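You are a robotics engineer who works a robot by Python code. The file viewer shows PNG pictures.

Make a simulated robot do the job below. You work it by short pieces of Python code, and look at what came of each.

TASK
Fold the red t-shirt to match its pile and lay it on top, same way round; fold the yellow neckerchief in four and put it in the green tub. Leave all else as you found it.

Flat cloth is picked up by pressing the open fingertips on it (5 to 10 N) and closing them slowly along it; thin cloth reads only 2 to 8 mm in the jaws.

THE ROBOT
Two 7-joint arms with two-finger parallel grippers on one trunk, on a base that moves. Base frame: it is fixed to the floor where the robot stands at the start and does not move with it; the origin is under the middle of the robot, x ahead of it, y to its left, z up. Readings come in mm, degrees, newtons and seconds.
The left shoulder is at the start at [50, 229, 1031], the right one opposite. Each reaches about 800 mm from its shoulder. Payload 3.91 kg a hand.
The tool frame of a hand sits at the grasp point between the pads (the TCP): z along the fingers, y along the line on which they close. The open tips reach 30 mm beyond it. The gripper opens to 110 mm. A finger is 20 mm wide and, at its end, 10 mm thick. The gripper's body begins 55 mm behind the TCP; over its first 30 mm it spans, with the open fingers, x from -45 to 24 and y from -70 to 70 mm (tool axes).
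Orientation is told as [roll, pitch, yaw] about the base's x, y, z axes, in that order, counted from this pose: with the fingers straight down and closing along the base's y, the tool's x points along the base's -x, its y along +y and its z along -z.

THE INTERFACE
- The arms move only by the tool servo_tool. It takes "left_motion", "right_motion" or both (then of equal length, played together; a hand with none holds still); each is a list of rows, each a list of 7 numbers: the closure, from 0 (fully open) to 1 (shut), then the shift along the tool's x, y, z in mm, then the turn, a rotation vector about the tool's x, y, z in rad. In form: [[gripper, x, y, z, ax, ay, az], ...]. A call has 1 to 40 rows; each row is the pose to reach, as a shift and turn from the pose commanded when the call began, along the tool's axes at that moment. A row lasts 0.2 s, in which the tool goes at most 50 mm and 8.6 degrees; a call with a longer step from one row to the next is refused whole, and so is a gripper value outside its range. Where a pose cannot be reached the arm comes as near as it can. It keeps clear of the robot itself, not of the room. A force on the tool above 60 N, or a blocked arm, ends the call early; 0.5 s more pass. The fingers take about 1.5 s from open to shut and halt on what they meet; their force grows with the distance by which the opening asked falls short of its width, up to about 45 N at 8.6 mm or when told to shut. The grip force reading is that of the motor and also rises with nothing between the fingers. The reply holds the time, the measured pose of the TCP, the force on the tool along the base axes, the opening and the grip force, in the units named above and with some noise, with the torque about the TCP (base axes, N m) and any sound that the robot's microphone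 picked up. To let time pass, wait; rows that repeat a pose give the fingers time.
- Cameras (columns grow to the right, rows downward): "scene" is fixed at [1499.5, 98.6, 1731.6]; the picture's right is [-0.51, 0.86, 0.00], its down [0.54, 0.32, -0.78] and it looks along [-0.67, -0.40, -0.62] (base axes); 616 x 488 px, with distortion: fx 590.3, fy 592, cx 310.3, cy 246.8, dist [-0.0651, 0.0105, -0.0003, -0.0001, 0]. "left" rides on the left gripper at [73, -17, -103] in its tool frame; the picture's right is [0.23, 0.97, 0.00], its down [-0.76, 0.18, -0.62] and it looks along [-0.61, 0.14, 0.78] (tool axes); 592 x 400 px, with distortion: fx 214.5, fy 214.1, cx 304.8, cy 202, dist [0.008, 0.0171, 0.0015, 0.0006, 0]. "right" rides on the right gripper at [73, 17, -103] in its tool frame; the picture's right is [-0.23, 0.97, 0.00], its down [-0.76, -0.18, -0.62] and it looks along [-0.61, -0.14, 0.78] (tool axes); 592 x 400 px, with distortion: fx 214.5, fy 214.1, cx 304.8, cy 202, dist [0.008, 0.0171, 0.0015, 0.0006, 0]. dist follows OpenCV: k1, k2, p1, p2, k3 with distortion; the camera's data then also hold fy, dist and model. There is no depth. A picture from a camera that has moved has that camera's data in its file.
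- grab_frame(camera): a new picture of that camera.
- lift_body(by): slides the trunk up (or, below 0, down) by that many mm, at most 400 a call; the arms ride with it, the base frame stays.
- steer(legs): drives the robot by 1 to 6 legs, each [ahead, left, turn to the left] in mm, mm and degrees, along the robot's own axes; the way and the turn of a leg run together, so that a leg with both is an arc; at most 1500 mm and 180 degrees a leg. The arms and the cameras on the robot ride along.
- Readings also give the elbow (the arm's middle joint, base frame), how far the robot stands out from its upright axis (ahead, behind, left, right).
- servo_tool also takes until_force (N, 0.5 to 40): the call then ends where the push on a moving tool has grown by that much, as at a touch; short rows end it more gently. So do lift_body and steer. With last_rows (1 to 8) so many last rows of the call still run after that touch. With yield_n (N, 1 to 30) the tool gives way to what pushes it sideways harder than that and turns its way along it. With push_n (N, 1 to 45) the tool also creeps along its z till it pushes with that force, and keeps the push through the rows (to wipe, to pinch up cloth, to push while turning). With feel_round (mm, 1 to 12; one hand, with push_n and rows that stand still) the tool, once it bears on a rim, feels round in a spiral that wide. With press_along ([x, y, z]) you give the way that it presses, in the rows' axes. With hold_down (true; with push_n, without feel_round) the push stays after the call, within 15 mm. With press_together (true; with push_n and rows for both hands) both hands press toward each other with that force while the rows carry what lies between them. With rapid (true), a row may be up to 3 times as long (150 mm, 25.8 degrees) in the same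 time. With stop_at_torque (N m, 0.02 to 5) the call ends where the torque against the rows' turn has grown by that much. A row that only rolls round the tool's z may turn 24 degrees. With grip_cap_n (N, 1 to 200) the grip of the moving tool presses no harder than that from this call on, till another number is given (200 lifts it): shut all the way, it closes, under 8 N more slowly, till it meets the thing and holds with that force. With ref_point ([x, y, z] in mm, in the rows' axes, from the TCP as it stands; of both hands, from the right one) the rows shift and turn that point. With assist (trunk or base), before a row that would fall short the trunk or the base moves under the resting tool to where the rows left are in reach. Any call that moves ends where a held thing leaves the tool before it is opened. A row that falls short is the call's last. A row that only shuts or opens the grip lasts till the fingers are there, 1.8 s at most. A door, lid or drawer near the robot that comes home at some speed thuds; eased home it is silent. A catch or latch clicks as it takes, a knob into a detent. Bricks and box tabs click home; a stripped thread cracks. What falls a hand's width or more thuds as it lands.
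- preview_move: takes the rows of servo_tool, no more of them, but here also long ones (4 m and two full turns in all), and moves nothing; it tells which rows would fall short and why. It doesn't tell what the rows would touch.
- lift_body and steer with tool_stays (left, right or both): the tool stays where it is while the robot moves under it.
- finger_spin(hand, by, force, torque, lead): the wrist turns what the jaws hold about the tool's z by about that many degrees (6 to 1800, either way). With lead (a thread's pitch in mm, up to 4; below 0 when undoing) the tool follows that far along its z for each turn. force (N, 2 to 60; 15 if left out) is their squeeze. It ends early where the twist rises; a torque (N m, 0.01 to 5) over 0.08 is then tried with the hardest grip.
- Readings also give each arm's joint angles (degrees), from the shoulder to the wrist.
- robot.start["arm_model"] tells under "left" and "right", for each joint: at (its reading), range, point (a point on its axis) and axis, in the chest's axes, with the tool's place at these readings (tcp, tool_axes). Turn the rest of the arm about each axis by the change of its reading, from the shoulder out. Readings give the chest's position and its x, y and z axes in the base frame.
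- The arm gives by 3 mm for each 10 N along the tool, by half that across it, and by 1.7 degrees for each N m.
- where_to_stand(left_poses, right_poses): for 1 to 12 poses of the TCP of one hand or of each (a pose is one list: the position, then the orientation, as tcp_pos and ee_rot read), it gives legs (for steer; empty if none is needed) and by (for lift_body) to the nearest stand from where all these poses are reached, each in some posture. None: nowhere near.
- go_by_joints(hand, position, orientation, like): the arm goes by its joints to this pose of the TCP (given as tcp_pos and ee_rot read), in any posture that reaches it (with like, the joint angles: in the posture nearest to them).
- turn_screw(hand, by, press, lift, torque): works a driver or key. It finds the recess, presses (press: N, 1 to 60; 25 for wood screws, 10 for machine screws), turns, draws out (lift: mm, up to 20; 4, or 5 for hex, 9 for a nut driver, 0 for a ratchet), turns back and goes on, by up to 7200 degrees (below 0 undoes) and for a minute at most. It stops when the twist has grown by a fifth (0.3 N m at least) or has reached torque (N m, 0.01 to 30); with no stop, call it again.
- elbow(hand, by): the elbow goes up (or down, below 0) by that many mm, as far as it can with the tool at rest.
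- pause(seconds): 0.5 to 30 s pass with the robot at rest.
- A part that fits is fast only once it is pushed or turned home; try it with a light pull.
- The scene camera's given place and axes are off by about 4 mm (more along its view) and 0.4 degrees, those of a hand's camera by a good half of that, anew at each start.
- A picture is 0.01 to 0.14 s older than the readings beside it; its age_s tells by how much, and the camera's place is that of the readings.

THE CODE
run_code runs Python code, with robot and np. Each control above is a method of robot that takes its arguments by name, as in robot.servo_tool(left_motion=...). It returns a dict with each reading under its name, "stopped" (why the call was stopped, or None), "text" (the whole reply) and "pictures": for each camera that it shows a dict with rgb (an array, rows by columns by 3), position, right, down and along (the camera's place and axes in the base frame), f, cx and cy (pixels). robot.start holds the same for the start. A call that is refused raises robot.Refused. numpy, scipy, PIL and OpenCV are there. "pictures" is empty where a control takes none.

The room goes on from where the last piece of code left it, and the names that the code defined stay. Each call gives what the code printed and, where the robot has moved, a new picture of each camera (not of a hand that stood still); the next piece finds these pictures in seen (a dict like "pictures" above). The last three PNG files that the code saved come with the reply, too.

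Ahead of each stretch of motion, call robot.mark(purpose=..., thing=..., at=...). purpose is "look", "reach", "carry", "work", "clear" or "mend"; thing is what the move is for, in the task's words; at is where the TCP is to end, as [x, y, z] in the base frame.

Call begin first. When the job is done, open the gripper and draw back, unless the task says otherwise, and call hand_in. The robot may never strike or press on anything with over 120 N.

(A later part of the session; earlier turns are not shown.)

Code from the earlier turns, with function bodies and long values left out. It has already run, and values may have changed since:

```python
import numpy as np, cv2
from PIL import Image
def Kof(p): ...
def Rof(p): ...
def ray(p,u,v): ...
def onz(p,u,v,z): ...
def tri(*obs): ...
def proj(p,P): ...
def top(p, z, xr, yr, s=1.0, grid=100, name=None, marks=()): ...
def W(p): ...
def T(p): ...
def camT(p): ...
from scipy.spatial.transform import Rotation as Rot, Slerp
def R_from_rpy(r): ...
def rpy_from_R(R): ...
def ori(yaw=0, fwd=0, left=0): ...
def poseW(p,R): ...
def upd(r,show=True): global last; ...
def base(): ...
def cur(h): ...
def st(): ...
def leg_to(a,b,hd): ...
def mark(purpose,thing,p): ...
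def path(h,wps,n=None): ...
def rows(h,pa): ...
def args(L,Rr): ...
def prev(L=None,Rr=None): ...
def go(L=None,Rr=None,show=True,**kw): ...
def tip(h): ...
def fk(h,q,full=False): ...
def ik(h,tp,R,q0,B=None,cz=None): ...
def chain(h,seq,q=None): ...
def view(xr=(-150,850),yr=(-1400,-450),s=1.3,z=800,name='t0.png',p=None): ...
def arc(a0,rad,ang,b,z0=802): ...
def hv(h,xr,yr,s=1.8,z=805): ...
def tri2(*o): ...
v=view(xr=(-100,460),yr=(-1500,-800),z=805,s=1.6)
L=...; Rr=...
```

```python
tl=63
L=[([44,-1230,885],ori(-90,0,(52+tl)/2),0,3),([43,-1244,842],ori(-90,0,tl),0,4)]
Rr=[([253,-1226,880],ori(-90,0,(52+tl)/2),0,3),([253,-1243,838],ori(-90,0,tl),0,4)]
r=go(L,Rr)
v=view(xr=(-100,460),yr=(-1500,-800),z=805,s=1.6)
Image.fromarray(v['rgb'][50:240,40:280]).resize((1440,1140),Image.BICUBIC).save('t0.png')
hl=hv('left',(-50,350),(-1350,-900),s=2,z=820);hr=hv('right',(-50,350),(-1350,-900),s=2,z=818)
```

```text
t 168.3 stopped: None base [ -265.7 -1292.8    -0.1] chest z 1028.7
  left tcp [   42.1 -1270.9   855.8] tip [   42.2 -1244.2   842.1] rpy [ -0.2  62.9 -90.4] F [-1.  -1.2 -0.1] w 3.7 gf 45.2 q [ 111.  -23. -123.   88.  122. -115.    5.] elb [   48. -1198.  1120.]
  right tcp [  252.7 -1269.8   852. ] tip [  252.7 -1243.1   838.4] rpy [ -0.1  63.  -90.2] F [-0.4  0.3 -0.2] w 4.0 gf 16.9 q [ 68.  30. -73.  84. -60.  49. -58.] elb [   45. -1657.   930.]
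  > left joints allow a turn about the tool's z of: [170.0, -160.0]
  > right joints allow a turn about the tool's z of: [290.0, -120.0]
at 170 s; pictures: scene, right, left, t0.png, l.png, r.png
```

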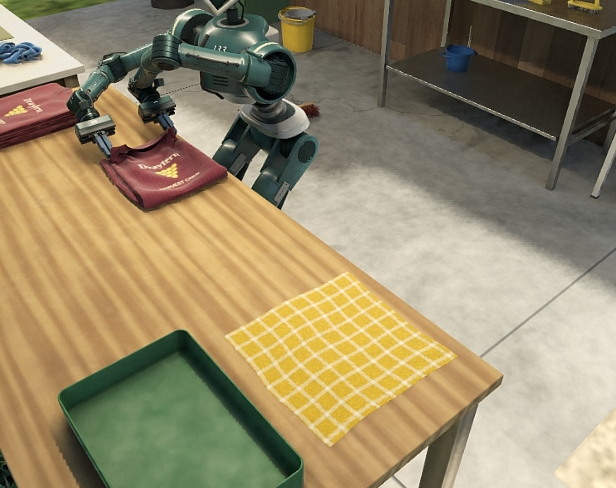

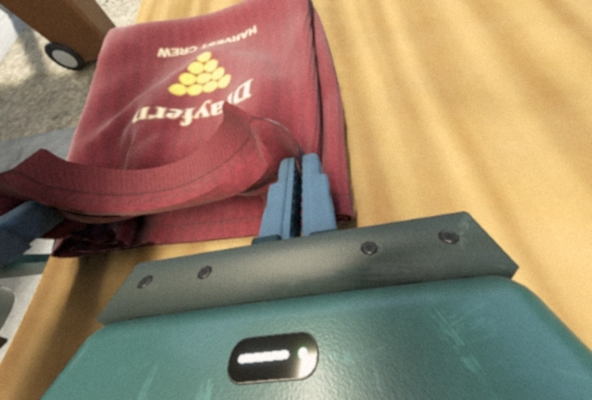

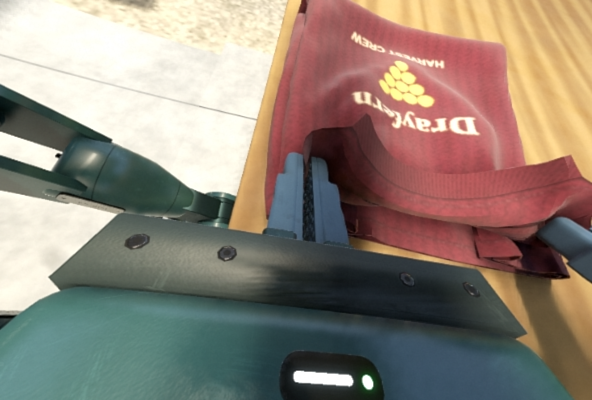

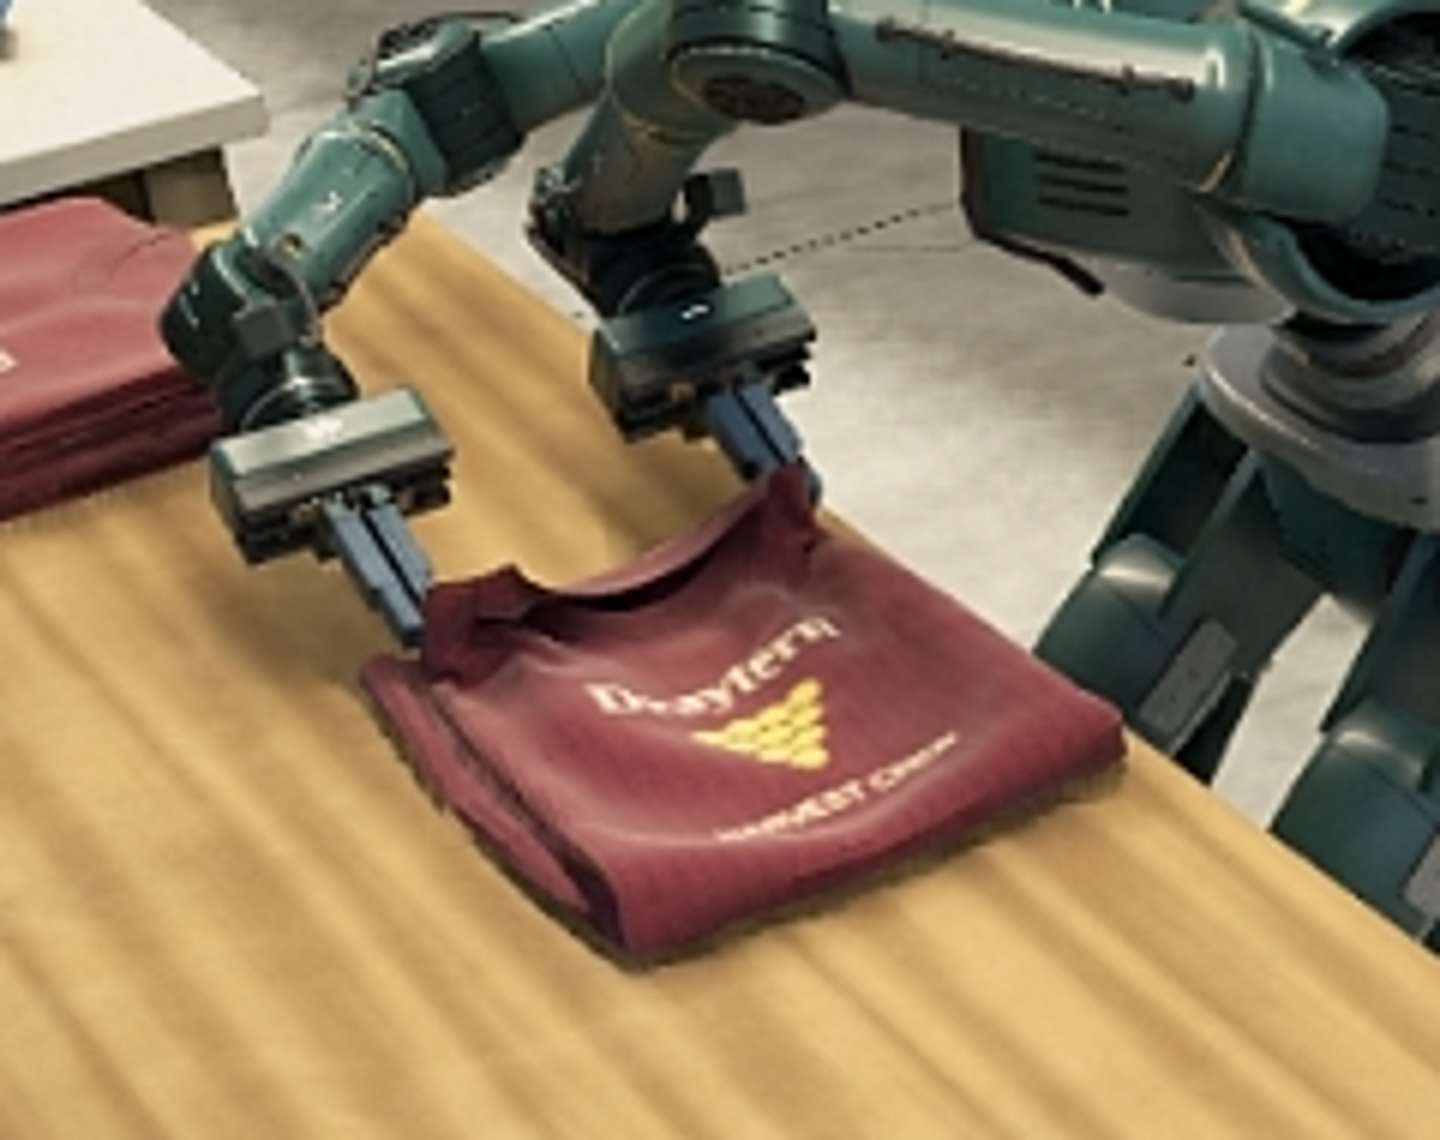

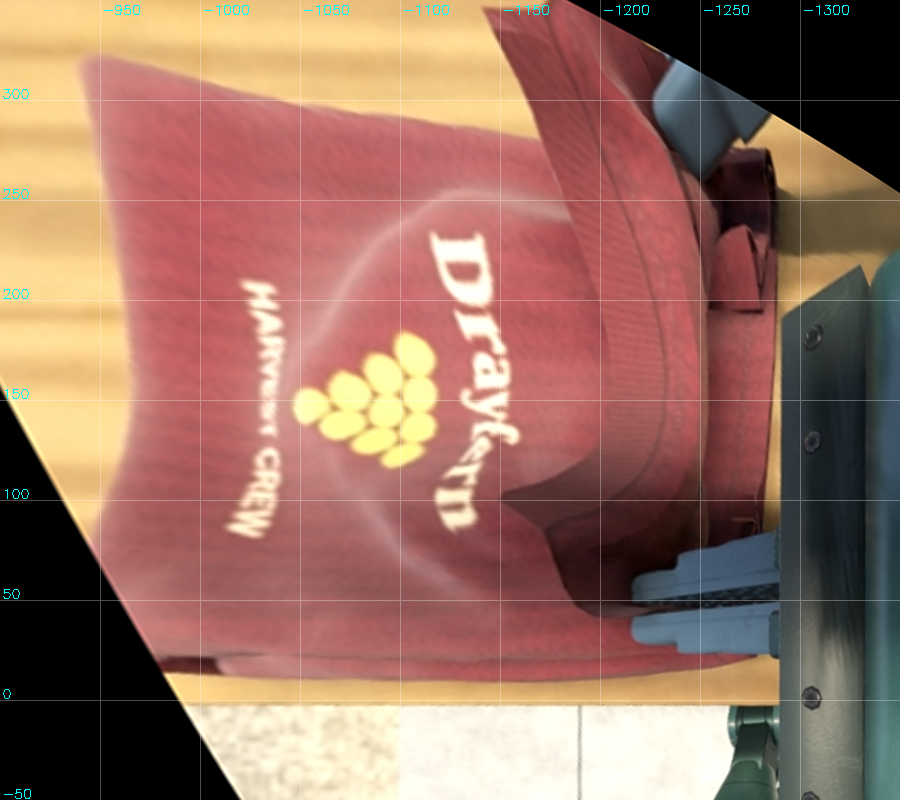

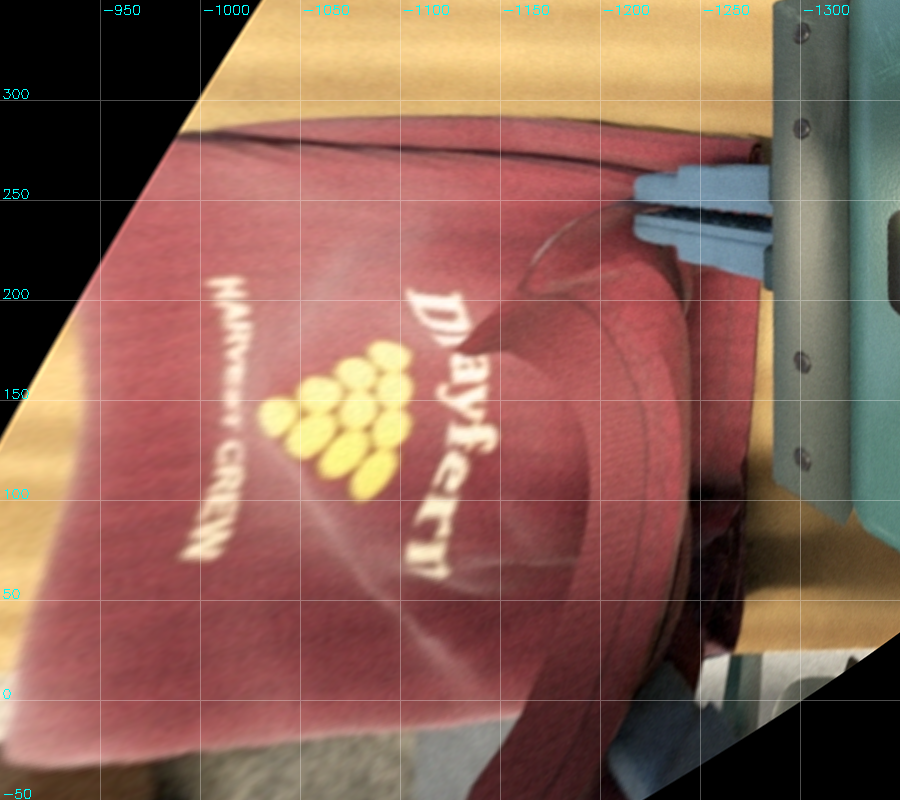

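```python
mark('clear','red t-shirt',[262,-1340,855])
o=ori(-90,0,62)
r=go([([31,-1244,842],o,34,4)],[([264,-1244,839],o,34,4)],show=False)
B=base();r=upd(robot.steer(legs=[leg_to(B[0],B[1]-75,B[2])]))
v=view(xr=(-100,460),yr=(-1500,-800),z=805,s=1.6)
Image.fromarray(v['rgb'][50:240,40:280]).resize((1440,1140),Image.BICUBIC).save('t0.png')
hl=hv('left',(-50,350),(-1400,-950),s=2,z=815);hr=hv('right',(-50,350),(-1400,-950),s=2,z=812)
```

```text
t 173.7 stopped: None base [ -263.6 -1362.6     0.1] chest z 1028.7
  left tcp [   32.6 -1344.2   855.9] tip [   32.4 -1317.6   841.9] rpy [ -0.1  62.1 -89.7] F [-0.9 -1.5 -0.3] w 34.4 gf 0.2 q [ 112.  -23. -122.   90.  124. -114.    7.] elb [   48. -1270.  1122.]
  right tcp [  264.2 -1343.4   852.3] tip [  264.1 -1316.8   838.3] rpy [ -0.   62.2 -90. ] F [-0.4  0.2 -0.1] w 34.4 gf 0.1 q [ 69.  29. -73.  80. -60.  51. -59.] elb [   51. -1724.   932.]
at 174 s; pictures: scene, right, left, t0.png, l.png, r.png
```

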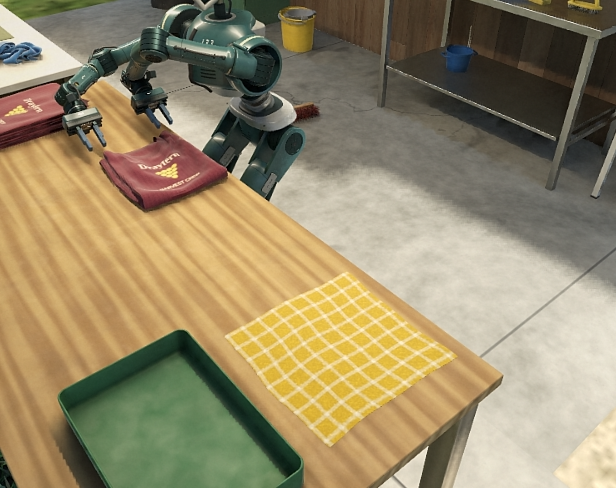

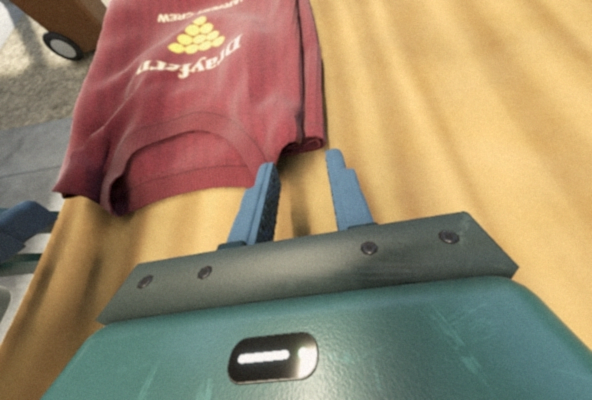

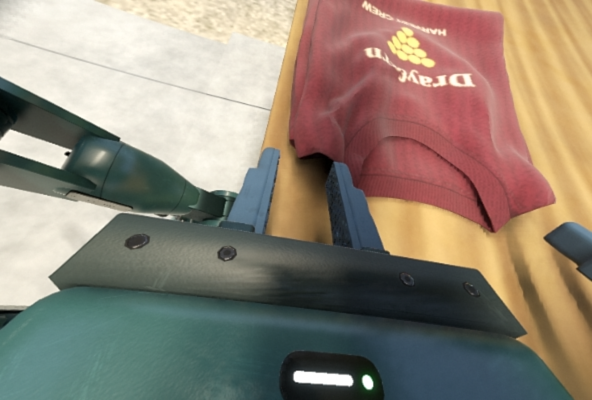

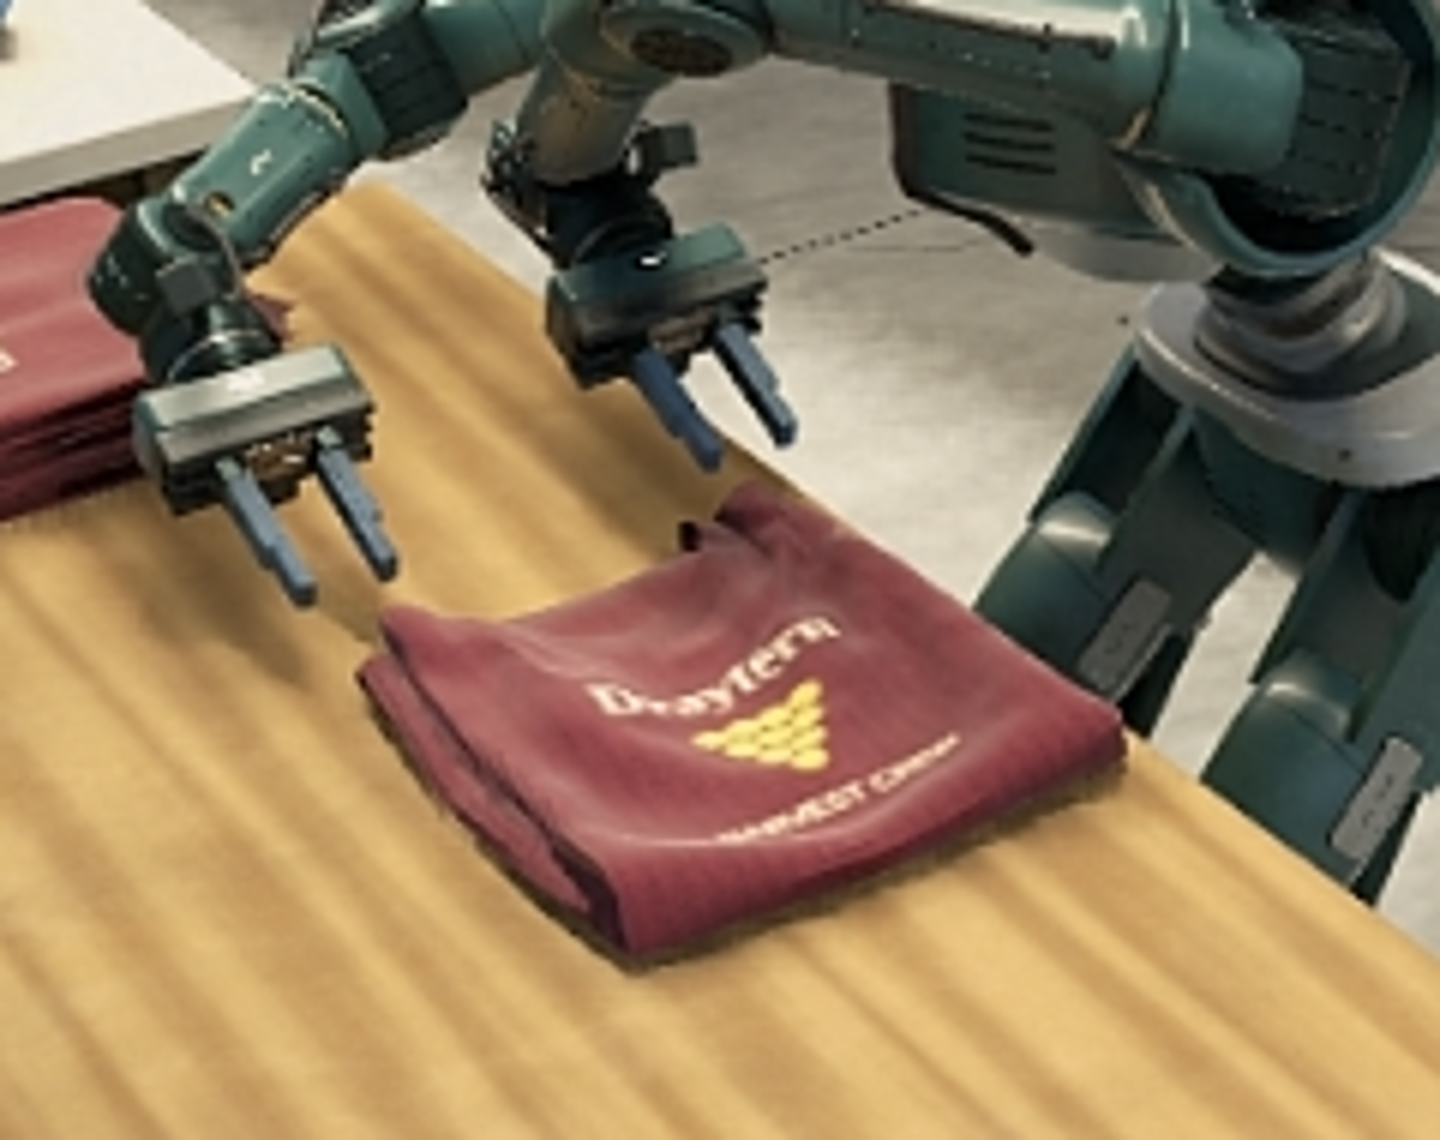

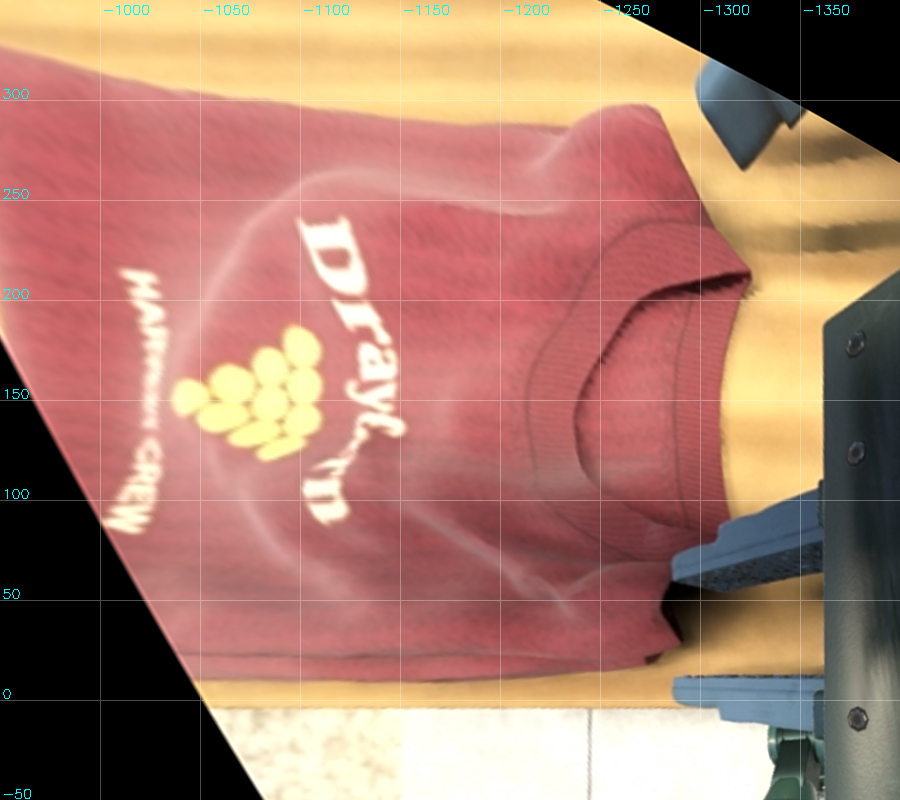

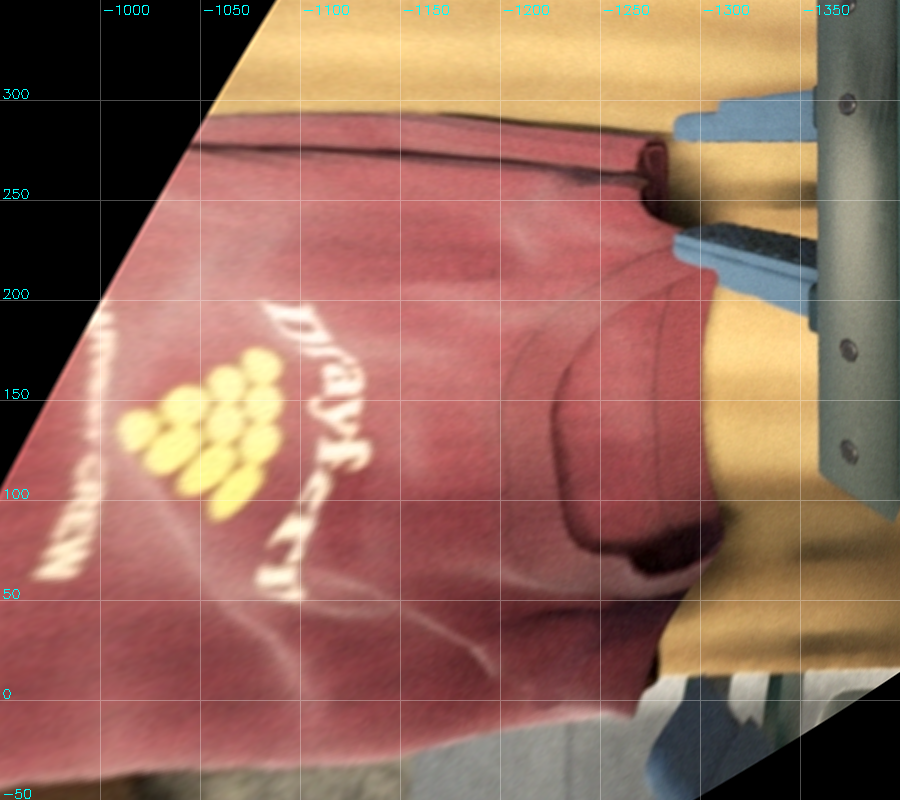

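```python
mark('reach','red t-shirt',[265,-1262,835])
oP=ori(-90,0,35)
L=[([30,-1275,862],ori(-90,0,46),48,3),([29,-1248,846],oP,48,3),([29,-1248,830],oP,48,2)]
Rr=[([265,-1272,860],ori(-90,0,46),58,3),([266,-1244,843],oP,58,3),([266,-1244,826],oP,58,2)]
prev(L,Rr);r=go(L,Rr,show=False)
r=go([([29,-1248,805],oP,48,7)],[([266,-1244,801],oP,58,7)],until_force=3)
```

```text
left_motion 8 max step 22.0 5.4
right_motion 8 max step 23.2 5.4
every row is in reach
t 177.4 stopped: stopped in row 6 (right hand): the force on the tool changed by as much as was asked; the commanded pose now lies on the row's line, as far along as the tool got base [ -263.6 -1362.8     0.1] chest z 1028.8
  left tcp [   28.8 -1266.    842. ] tip [   28.9 -1248.7   817.5] rpy [  0.1  35.1 -90.2] F [-0.5 -0.8  0. ] w 47.4 gf 0.0 q [ 117.    4. -118.  119.  112.  -90.   10.] elb [   64. -1127.  1163.]
  right tcp [  265.8 -1261.5   838.2] tip [  265.7 -1244.3   813.7] rpy [ -0.3  35.1 -90.2] F [-0.4 -0.   2.4] w 58.0 gf 0.1 q [ 85.   9. -89.  68. -74.  59. -37.] elb [   95. -1618.  1003.]
  > left joints allow a turn about the tool's z of: [190.0, -180.0]
  > right joints allow a turn about the tool's z of: [250.0, -130.0]
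  > stopped in row 6 (right hand): the force on the tool changed by as much as was asked; the commanded pose now lies on the row's line, as far along as the tool got
at 178 s; pictures: scene, right, left
```

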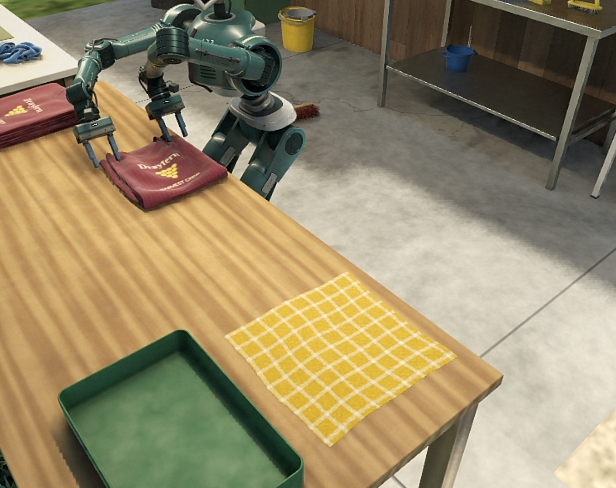

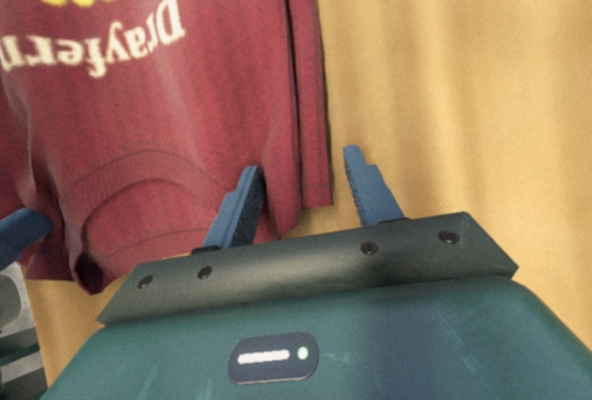

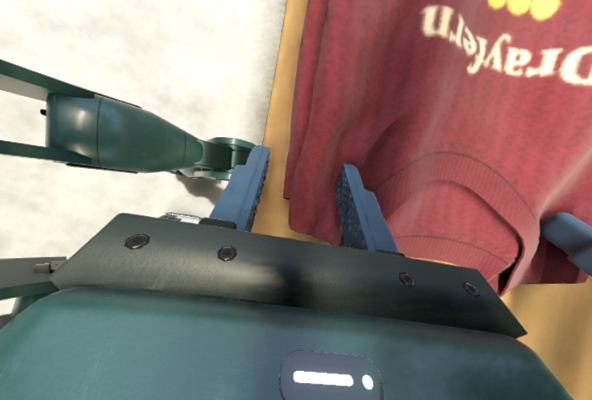

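```python
r=go([([29,-1248.5,806],oP,48,4)],until_force=3)
def scoop(h,g0,sg,drop,maxt=16,out=4):
    p=tip(h);R=cur(h)[1]
    piv=p-sg*g0/2*R[:,1]+[0,0,-0.8]   # inner fingertip; sg=+1: outer finger on tool +y
    w=[]
    gs=[g0,g0]+list(np.linspace(g0,0,10)[1:])+[0]
    for i,g in enumerate(gs):
        t=min(maxt,np.degrees(np.arcsin(min(1,drop/(g+7)))))*(0.5 if i==0 else 1)
        Rm=Rot.from_euler('y',sg*t,degrees=True).as_matrix()@oP
        w.append((piv+sg*g/2*Rm[:,1]+[sg*out*(1-g/g0),0,0],Rm,float(g),1))
    return w
dl=tip('left')[2]-5.7-800-2;print(dl)
L=scoop('left',48,-1,dl);Rr=scoop('right',58,1,9.5)
prev(L,Rr)
```

```text
t 178.9 stopped: stopped in row 3 (left hand): the force on the tool changed by as much as was asked; the commanded pose now lies on the row's line, as far along as the tool got base [ -263.6 -1362.8     0.1] chest z 1028.8
  left tcp [   28.8 -1265.5   838.9] tip [   28.8 -1248.3   814.4] rpy [  0.2  35.1 -89.6] F [-0.5 -1.   2.1] w 47.4 gf 0.1 q [ 117.    4. -119.  119.  112.  -90.   11.] elb [   66. -1128.  1161.]
  right tcp [  265.6 -1261.6   838.9] tip [  265.5 -1244.4   814.3] rpy [ -0.2  35.  -90.2] F [-0.3  0.1  1.4] w 58.0 gf 0.0 q [ 85.   9. -89.  68. -74.  59. -37.] elb [   95. -1618.  1003.]
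  > left joints allow a turn about the tool's z of: [190.0, -180.0]
  > stopped in row 3 (left hand): the force on the tool changed by as much as was asked; the commanded pose now lies on the row's line, as far along as the tool got
6.6556580106909
left_motion 12 max step 2.7 3.5
right_motion 12 max step 3.4 4.2
every row is in reach
at 179 s; pictures: scene, left
```

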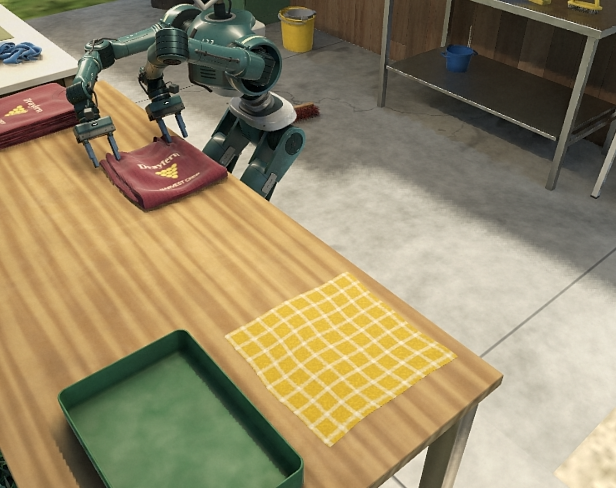

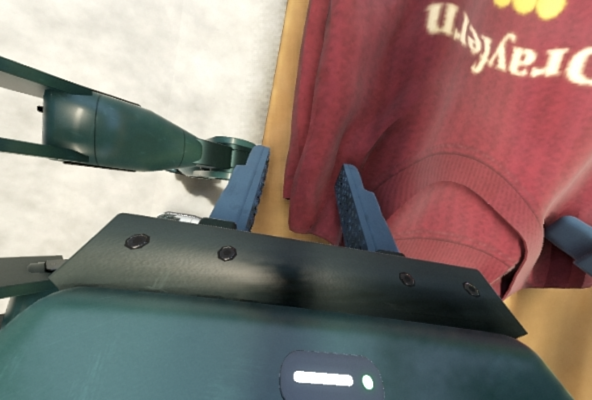

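```python
mark('work','red t-shirt',[247,-1262,838])
L=scoop('left',48,-1,8)
r=go(L,Rr)
for h in('left','right'):
    p=robot.grab_frame(camera=h)['pictures'][h];Image.fromarray(p['rgb'][40:300,150:450]).resize((900,780),Image.BICUBIC).save(h[0]+'.png')
```

```text
t 181.6 stopped: None base [ -263.6 -1362.8     0.1] chest z 1028.8
  left tcp [   41.9 -1265.6   838. ] tip [   48.7 -1248.5   814.3] rpy [ 19.   33.3 -79.6] F [-1.3 -1.   4.1] w 7.4 gf 10.0 q [ 120.    0. -121.  123.  102.  -88.   24.] elb [   57. -1148.  1177.]
  right tcp [  247.3 -1261.7   836.8] tip [  240.4 -1244.5   813.2] rpy [ -19.4   33.5 -101. ] F [0.4 0.6 0.6] w 8.7 gf 15.5 q [ 83.   5. -85.  58. -64.  71. -38.] elb [   94. -1599.   991.]
  > left joints allow a turn about the tool's z of: [200.0, -160.0]
  > right joints allow a turn about the tool's z of: [240.0, -130.0]
at 182 s; pictures: scene, right, left, l.png, r.png
```

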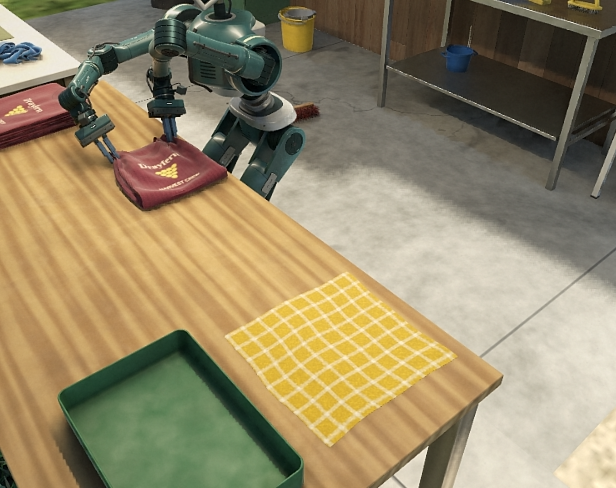

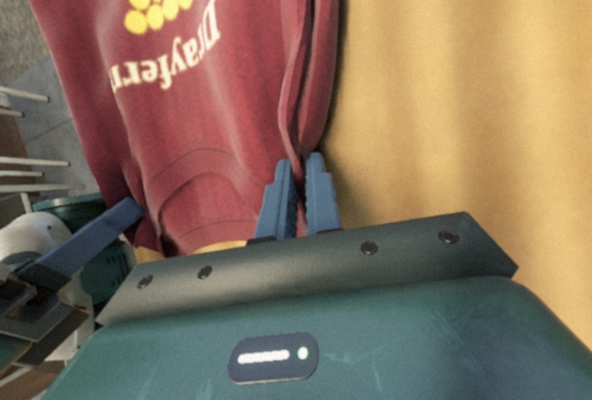

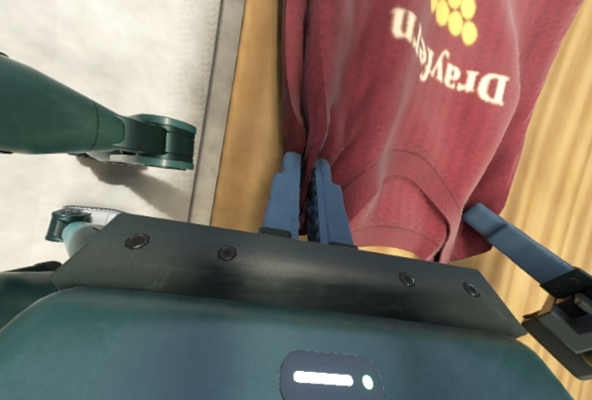

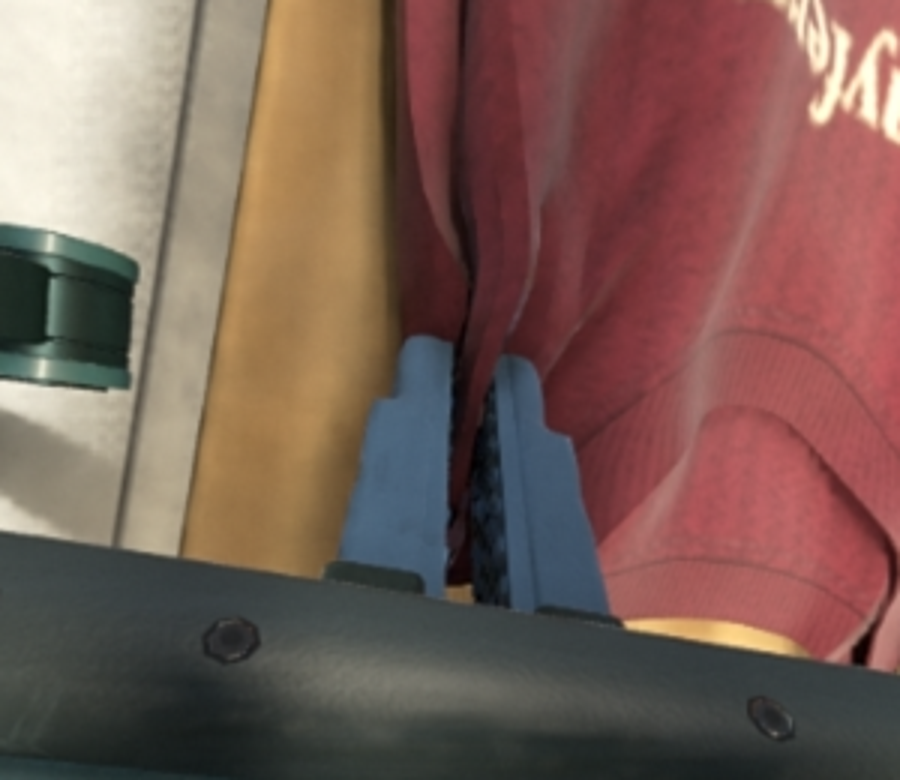

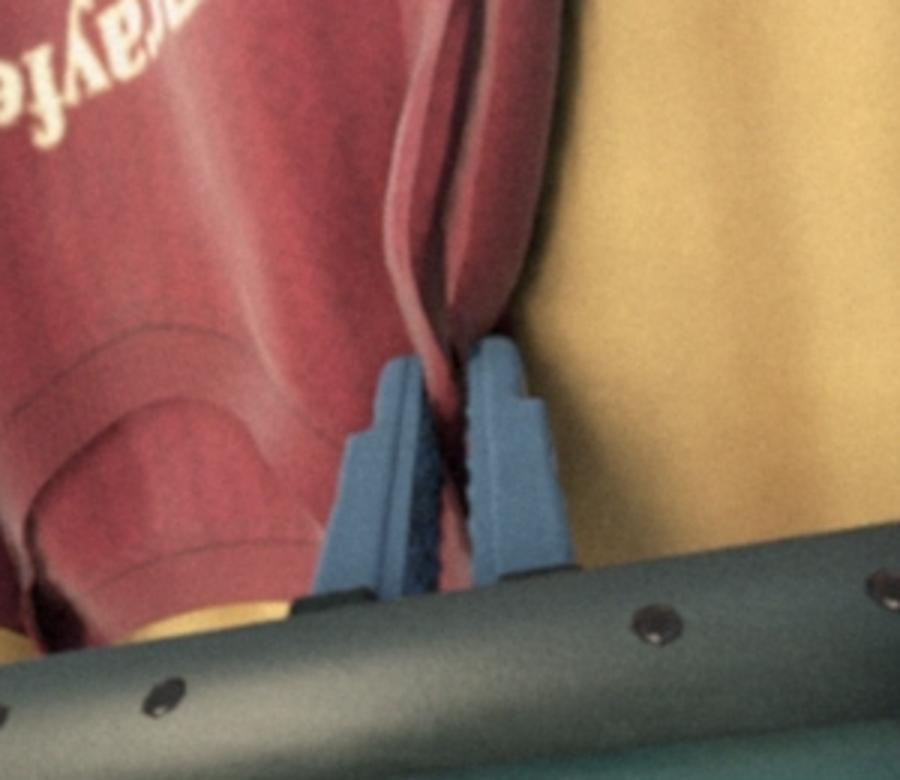

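```python
def oh(sg,tilt,yaw=0,lean=16):
    return Rot.from_euler('z',yaw,degrees=True).as_matrix()@Rot.from_euler('x',tilt-35,degrees=True).as_matrix()@Rot.from_euler('y',sg*lean,degrees=True).as_matrix()@oP
mark('carry','red t-shirt',[205,-1815,895])
L=[([48,-1248,822],oh(-1,35),0,2),([47,-1250,925],oh(-1,20),0,6)]
Rr=[([241,-1244,821],oh(1,35),0,2),([244,-1246,922],oh(1,20),0,6)]
prev(L,Rr);r=go(L,Rr)
v=view(xr=(-100,460),yr=(-1500,-800),z=805,s=1.6)
Image.fromarray(v['rgb'][50:240,40:280]).resize((1440,1140),Image.BICUBIC).save('t0.png')
```

```text
left_motion 8 max step 26.2 2.5
right_motion 8 max step 25.6 2.5
every row is in reach
t 184.2 stopped: None base [ -263.6 -1362.8     0.1] chest z 1028.7
  left tcp [   40.5 -1259.6   951. ] tip [   47.2 -1249.2   923.7] rpy [ 16.2  18.6 -80.5] F [ 0.3 -0.1 -0.6] w 7.4 gf 9.9 q [ 133.   20. -106.  128.  113.  -90.   14.] elb [    6. -1043.  1227.]
  right tcp [  250.9 -1256.1   949.5] tip [  244.  -1245.7   922.2] rpy [-16.5  18.6 -99.6] F [-0.2  0.2 -0.8] w 8.4 gf 14.6 q [ 99.  -6. -86.  43. -63.  91. -31.] elb [   89. -1538.  1077.]
  > left joints allow a turn about the tool's z of: [190.0, -180.0]
  > right joints allow a turn about the tool's z of: [210.0, -140.0]
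at 185 s; pictures: scene, right, left, t0.png
```

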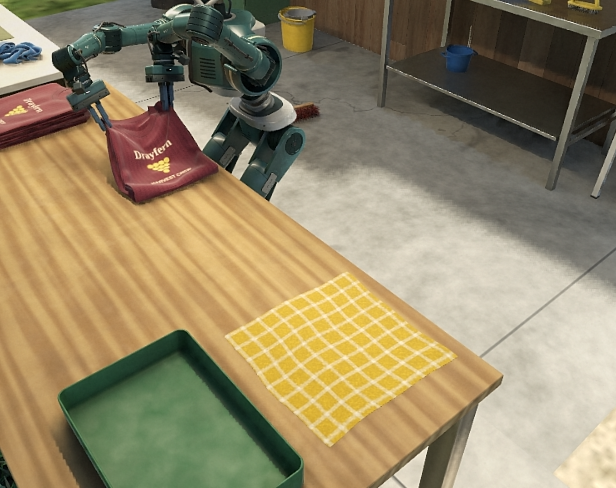

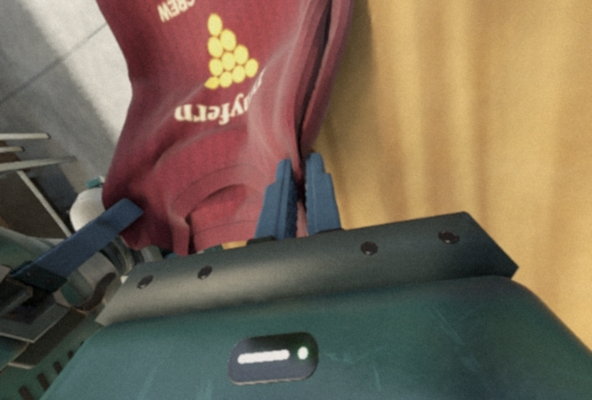

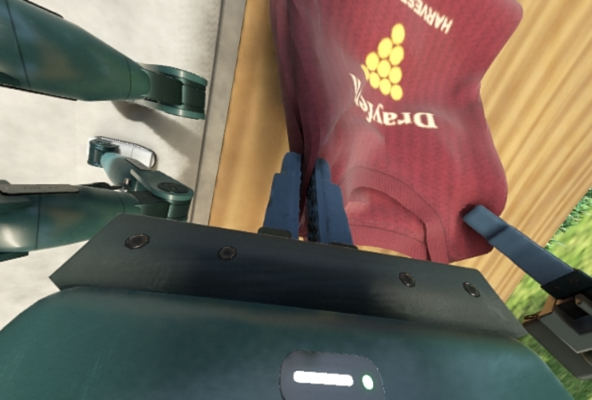

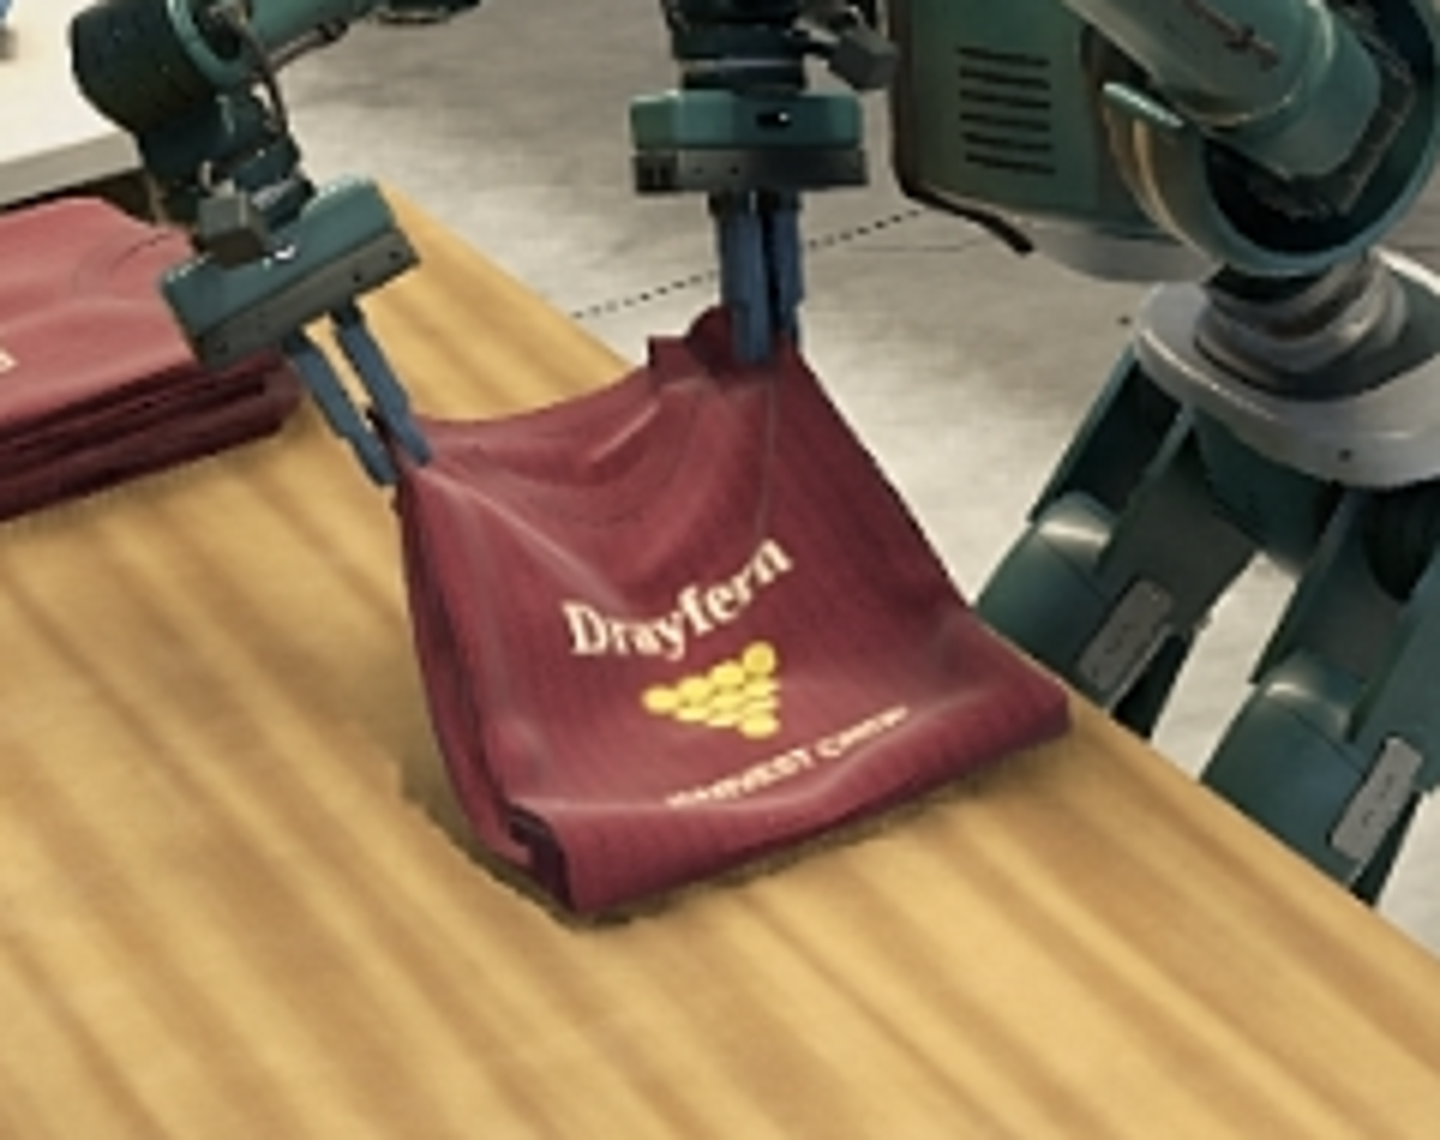

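```python
r=upd(robot.lift_body(by=245))
def pair(c,yaw,tilt,n,half=98.5,g=0,lean=16):
    Rz=Rot.from_euler('z',yaw,degrees=True).as_matrix();c=np.array(c,float)
    return (c+Rz@[-half,-1.5,0.5],oh(-1,tilt,yaw,lean),g,n),(c+Rz@[half,1.5,-0.5],oh(1,tilt,yaw,lean),g,n)
def pairs(*ps): return [p[0] for p in ps],[p[1] for p in ps]
L,Rr=pairs(pair([160,-1262,1178],-10,19,3),pair([230,-1315,1195],-48,17,7),pair([290,-1358,1200],-84,15,7),pair([297,-1363,1200],-90,15,3))
prev(L,Rr)
q=chain('left',[w[:2] for w in L]);q2=chain('right',[w[:2] for w in Rr])
B=[-190,-1715,0]
L2,R2=pairs(pair([490,-1715,1170],-90,20,1),pair([215,-1715,870],-90,35,1))
chain('left',[w[:2]+(B,) for w in L2],q);chain('right',[w[:2]+(B,) for w in R2],q2)
```

```text
t 188.1 stopped: None base [ -263.6 -1362.8     0.1] chest z 1274.0
  left tcp [   40.5 -1259.9  1195.5] tip [   47.2 -1249.4  1168.2] rpy [ 16.2  18.7 -80.5] F [ 0.3 -0.3 -0.9] w 7.4 gf 9.9 q [ 134.   20. -107.  128.  113.  -89.   14.] elb [    4. -1046.  1475.]
  right tcp [  251.2 -1256.3  1193.4] tip [  244.3 -1245.8  1166.2] rpy [-16.5  18.7 -99.7] F [-0.3  0.2 -0.7] w 8.4 gf 15.3 q [ 99.  -6. -86.  43. -62.  90. -31.] elb [   89. -1538.  1322.]
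left_motion 20 max step 19.6 5.4
right_motion 20 max step 18.5 5.4
every row is in reach
left [   62.7 -1246.4  1178.5] err 0.0 [ 134.   24. -106.  129.  109.  -89.    2.] elb [   -0. -1024.  1471.]
left [  163.  -1242.8  1195.5] err 0.0 [ 127.   37. -106.  119.   97.  -80.  -51.] elb [  -3. -964. 1426.]
left [  278.2 -1260.2  1200.5] err 0.0 [ 113.   33.  -99.   90.  102.  -75. -110.] elb [  34. -980. 1379.]
left [  295.5 -1264.5  1200.5] err 0.0 [ 111.   31.  -97.   84.  103.  -76. -119.] elb [  44. -989. 1370.]
right [  257.3 -1277.6  1177.5] err 0.0 [101.   1. -88.  50. -61.  87. -22.] elb [   91. -1574.  1333.]
right [  297.  -1387.2  1194.5] err 0.0 [106.  20. -94.  68. -66.  78.  14.] elb [   74. -1679.  1355.]
right [  301.8 -1455.8  1199.5] err 0.0 [112.  30. -99.  81. -73.  74.  52.] elb [   47. -1730.  1374.]
right [  298.5 -1461.5  1199.5] err 0.0 [ 113.   31. -100.   84.  -75.   74.   60.] elb [   43. -1735.  1377.]
left [  488.5 -1616.5  1170.5] err 0.0 [ 102.   17.  -96.   51.  100.  -71. -139.] elb [  156. -1417.  1337.]
left [  213.5 -1616.5   870.5] err 0.0 [ 51.  45. -97. 121.  10. -62. -78.] elb [   41. -1282.  1126.]
right [  491.5 -1813.5  1169.5] err 0.0 [103.  16. -99.  49. -77.  70.  40.] elb [  156. -2009.  1341.]
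right [  216.5 -1813.5   869.5] err 14.3 [  62.   43. -106.  120. -162.   60.  105.] elb [   70. -2141.  1157.]
at 189 s; pictures: scene, right, left
```

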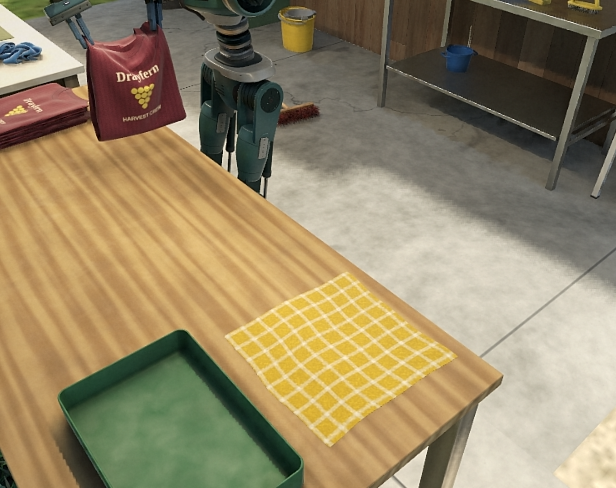

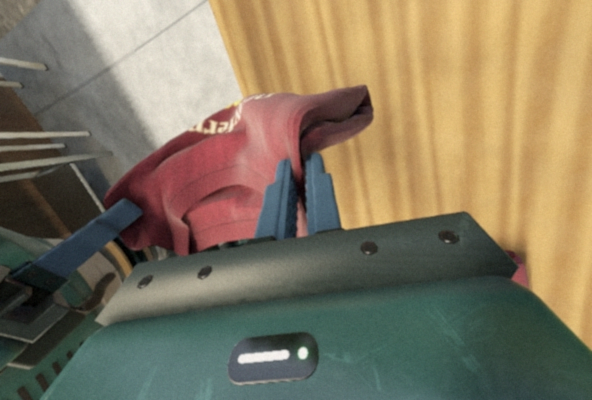

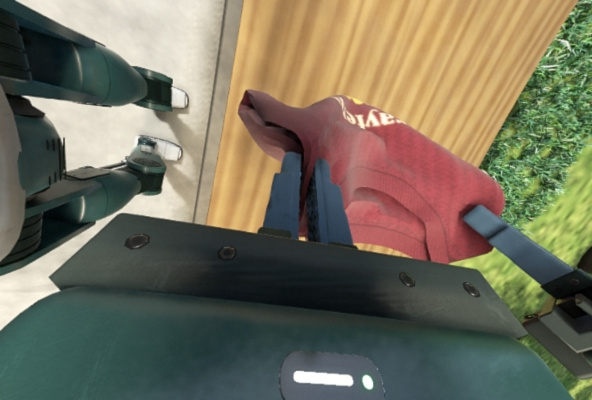

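```python
r=go(L,Rr,show=False)
r=upd(robot.steer(legs=[leg_to(-210,-1710,0.1)]))
v=view(xr=(-100,460),yr=(-1500,-800),z=805,s=1.6)
Image.fromarray(v['rgb'][0:190,0:240]).resize((1200,950),Image.BICUBIC).save('t0.png')
hl=hv('left',(0,650),(-2000,-1400),s=1.5,z=852);hr=hv('right',(0,650),(-2000,-1400),s=1.5,z=850)
```

```text
t 201.7 stopped: stopped in leg 1: the robot was blocked (the scanner: something stands in the base's way); the commanded pose is now the measured one base [ -217.3 -1658.1     0.1] chest z 1273.6
  left tcp [  334.9 -1552.   1229.2] tip [  343.  -1558.7  1201.1] rpy [  15.5   13.7 -170.3] F [ 0.3  0.1 -0.4] w 7.1 gf 8.0 q [ 112.   31.  -97.   85.  103.  -76. -119.] elb [   88. -1283.  1372.]
  right tcp [  337.2 -1763.   1228.2] tip [  345.4 -1756.2  1200.1] rpy [-15.4  14.  170.7] F [-0.   0.4 -0.7] w 8.4 gf 14.0 q [ 113.   32. -100.   85.  -76.   74.   60.] elb [   88. -2031.  1378.]
  > stops so far: 1
  > stopped in leg 1: the robot was blocked (the scanner: something stands in the base's way); the commanded pose is now the measured one
at 202 s; pictures: scene, right, left, t0.png, l.png, r.png
```

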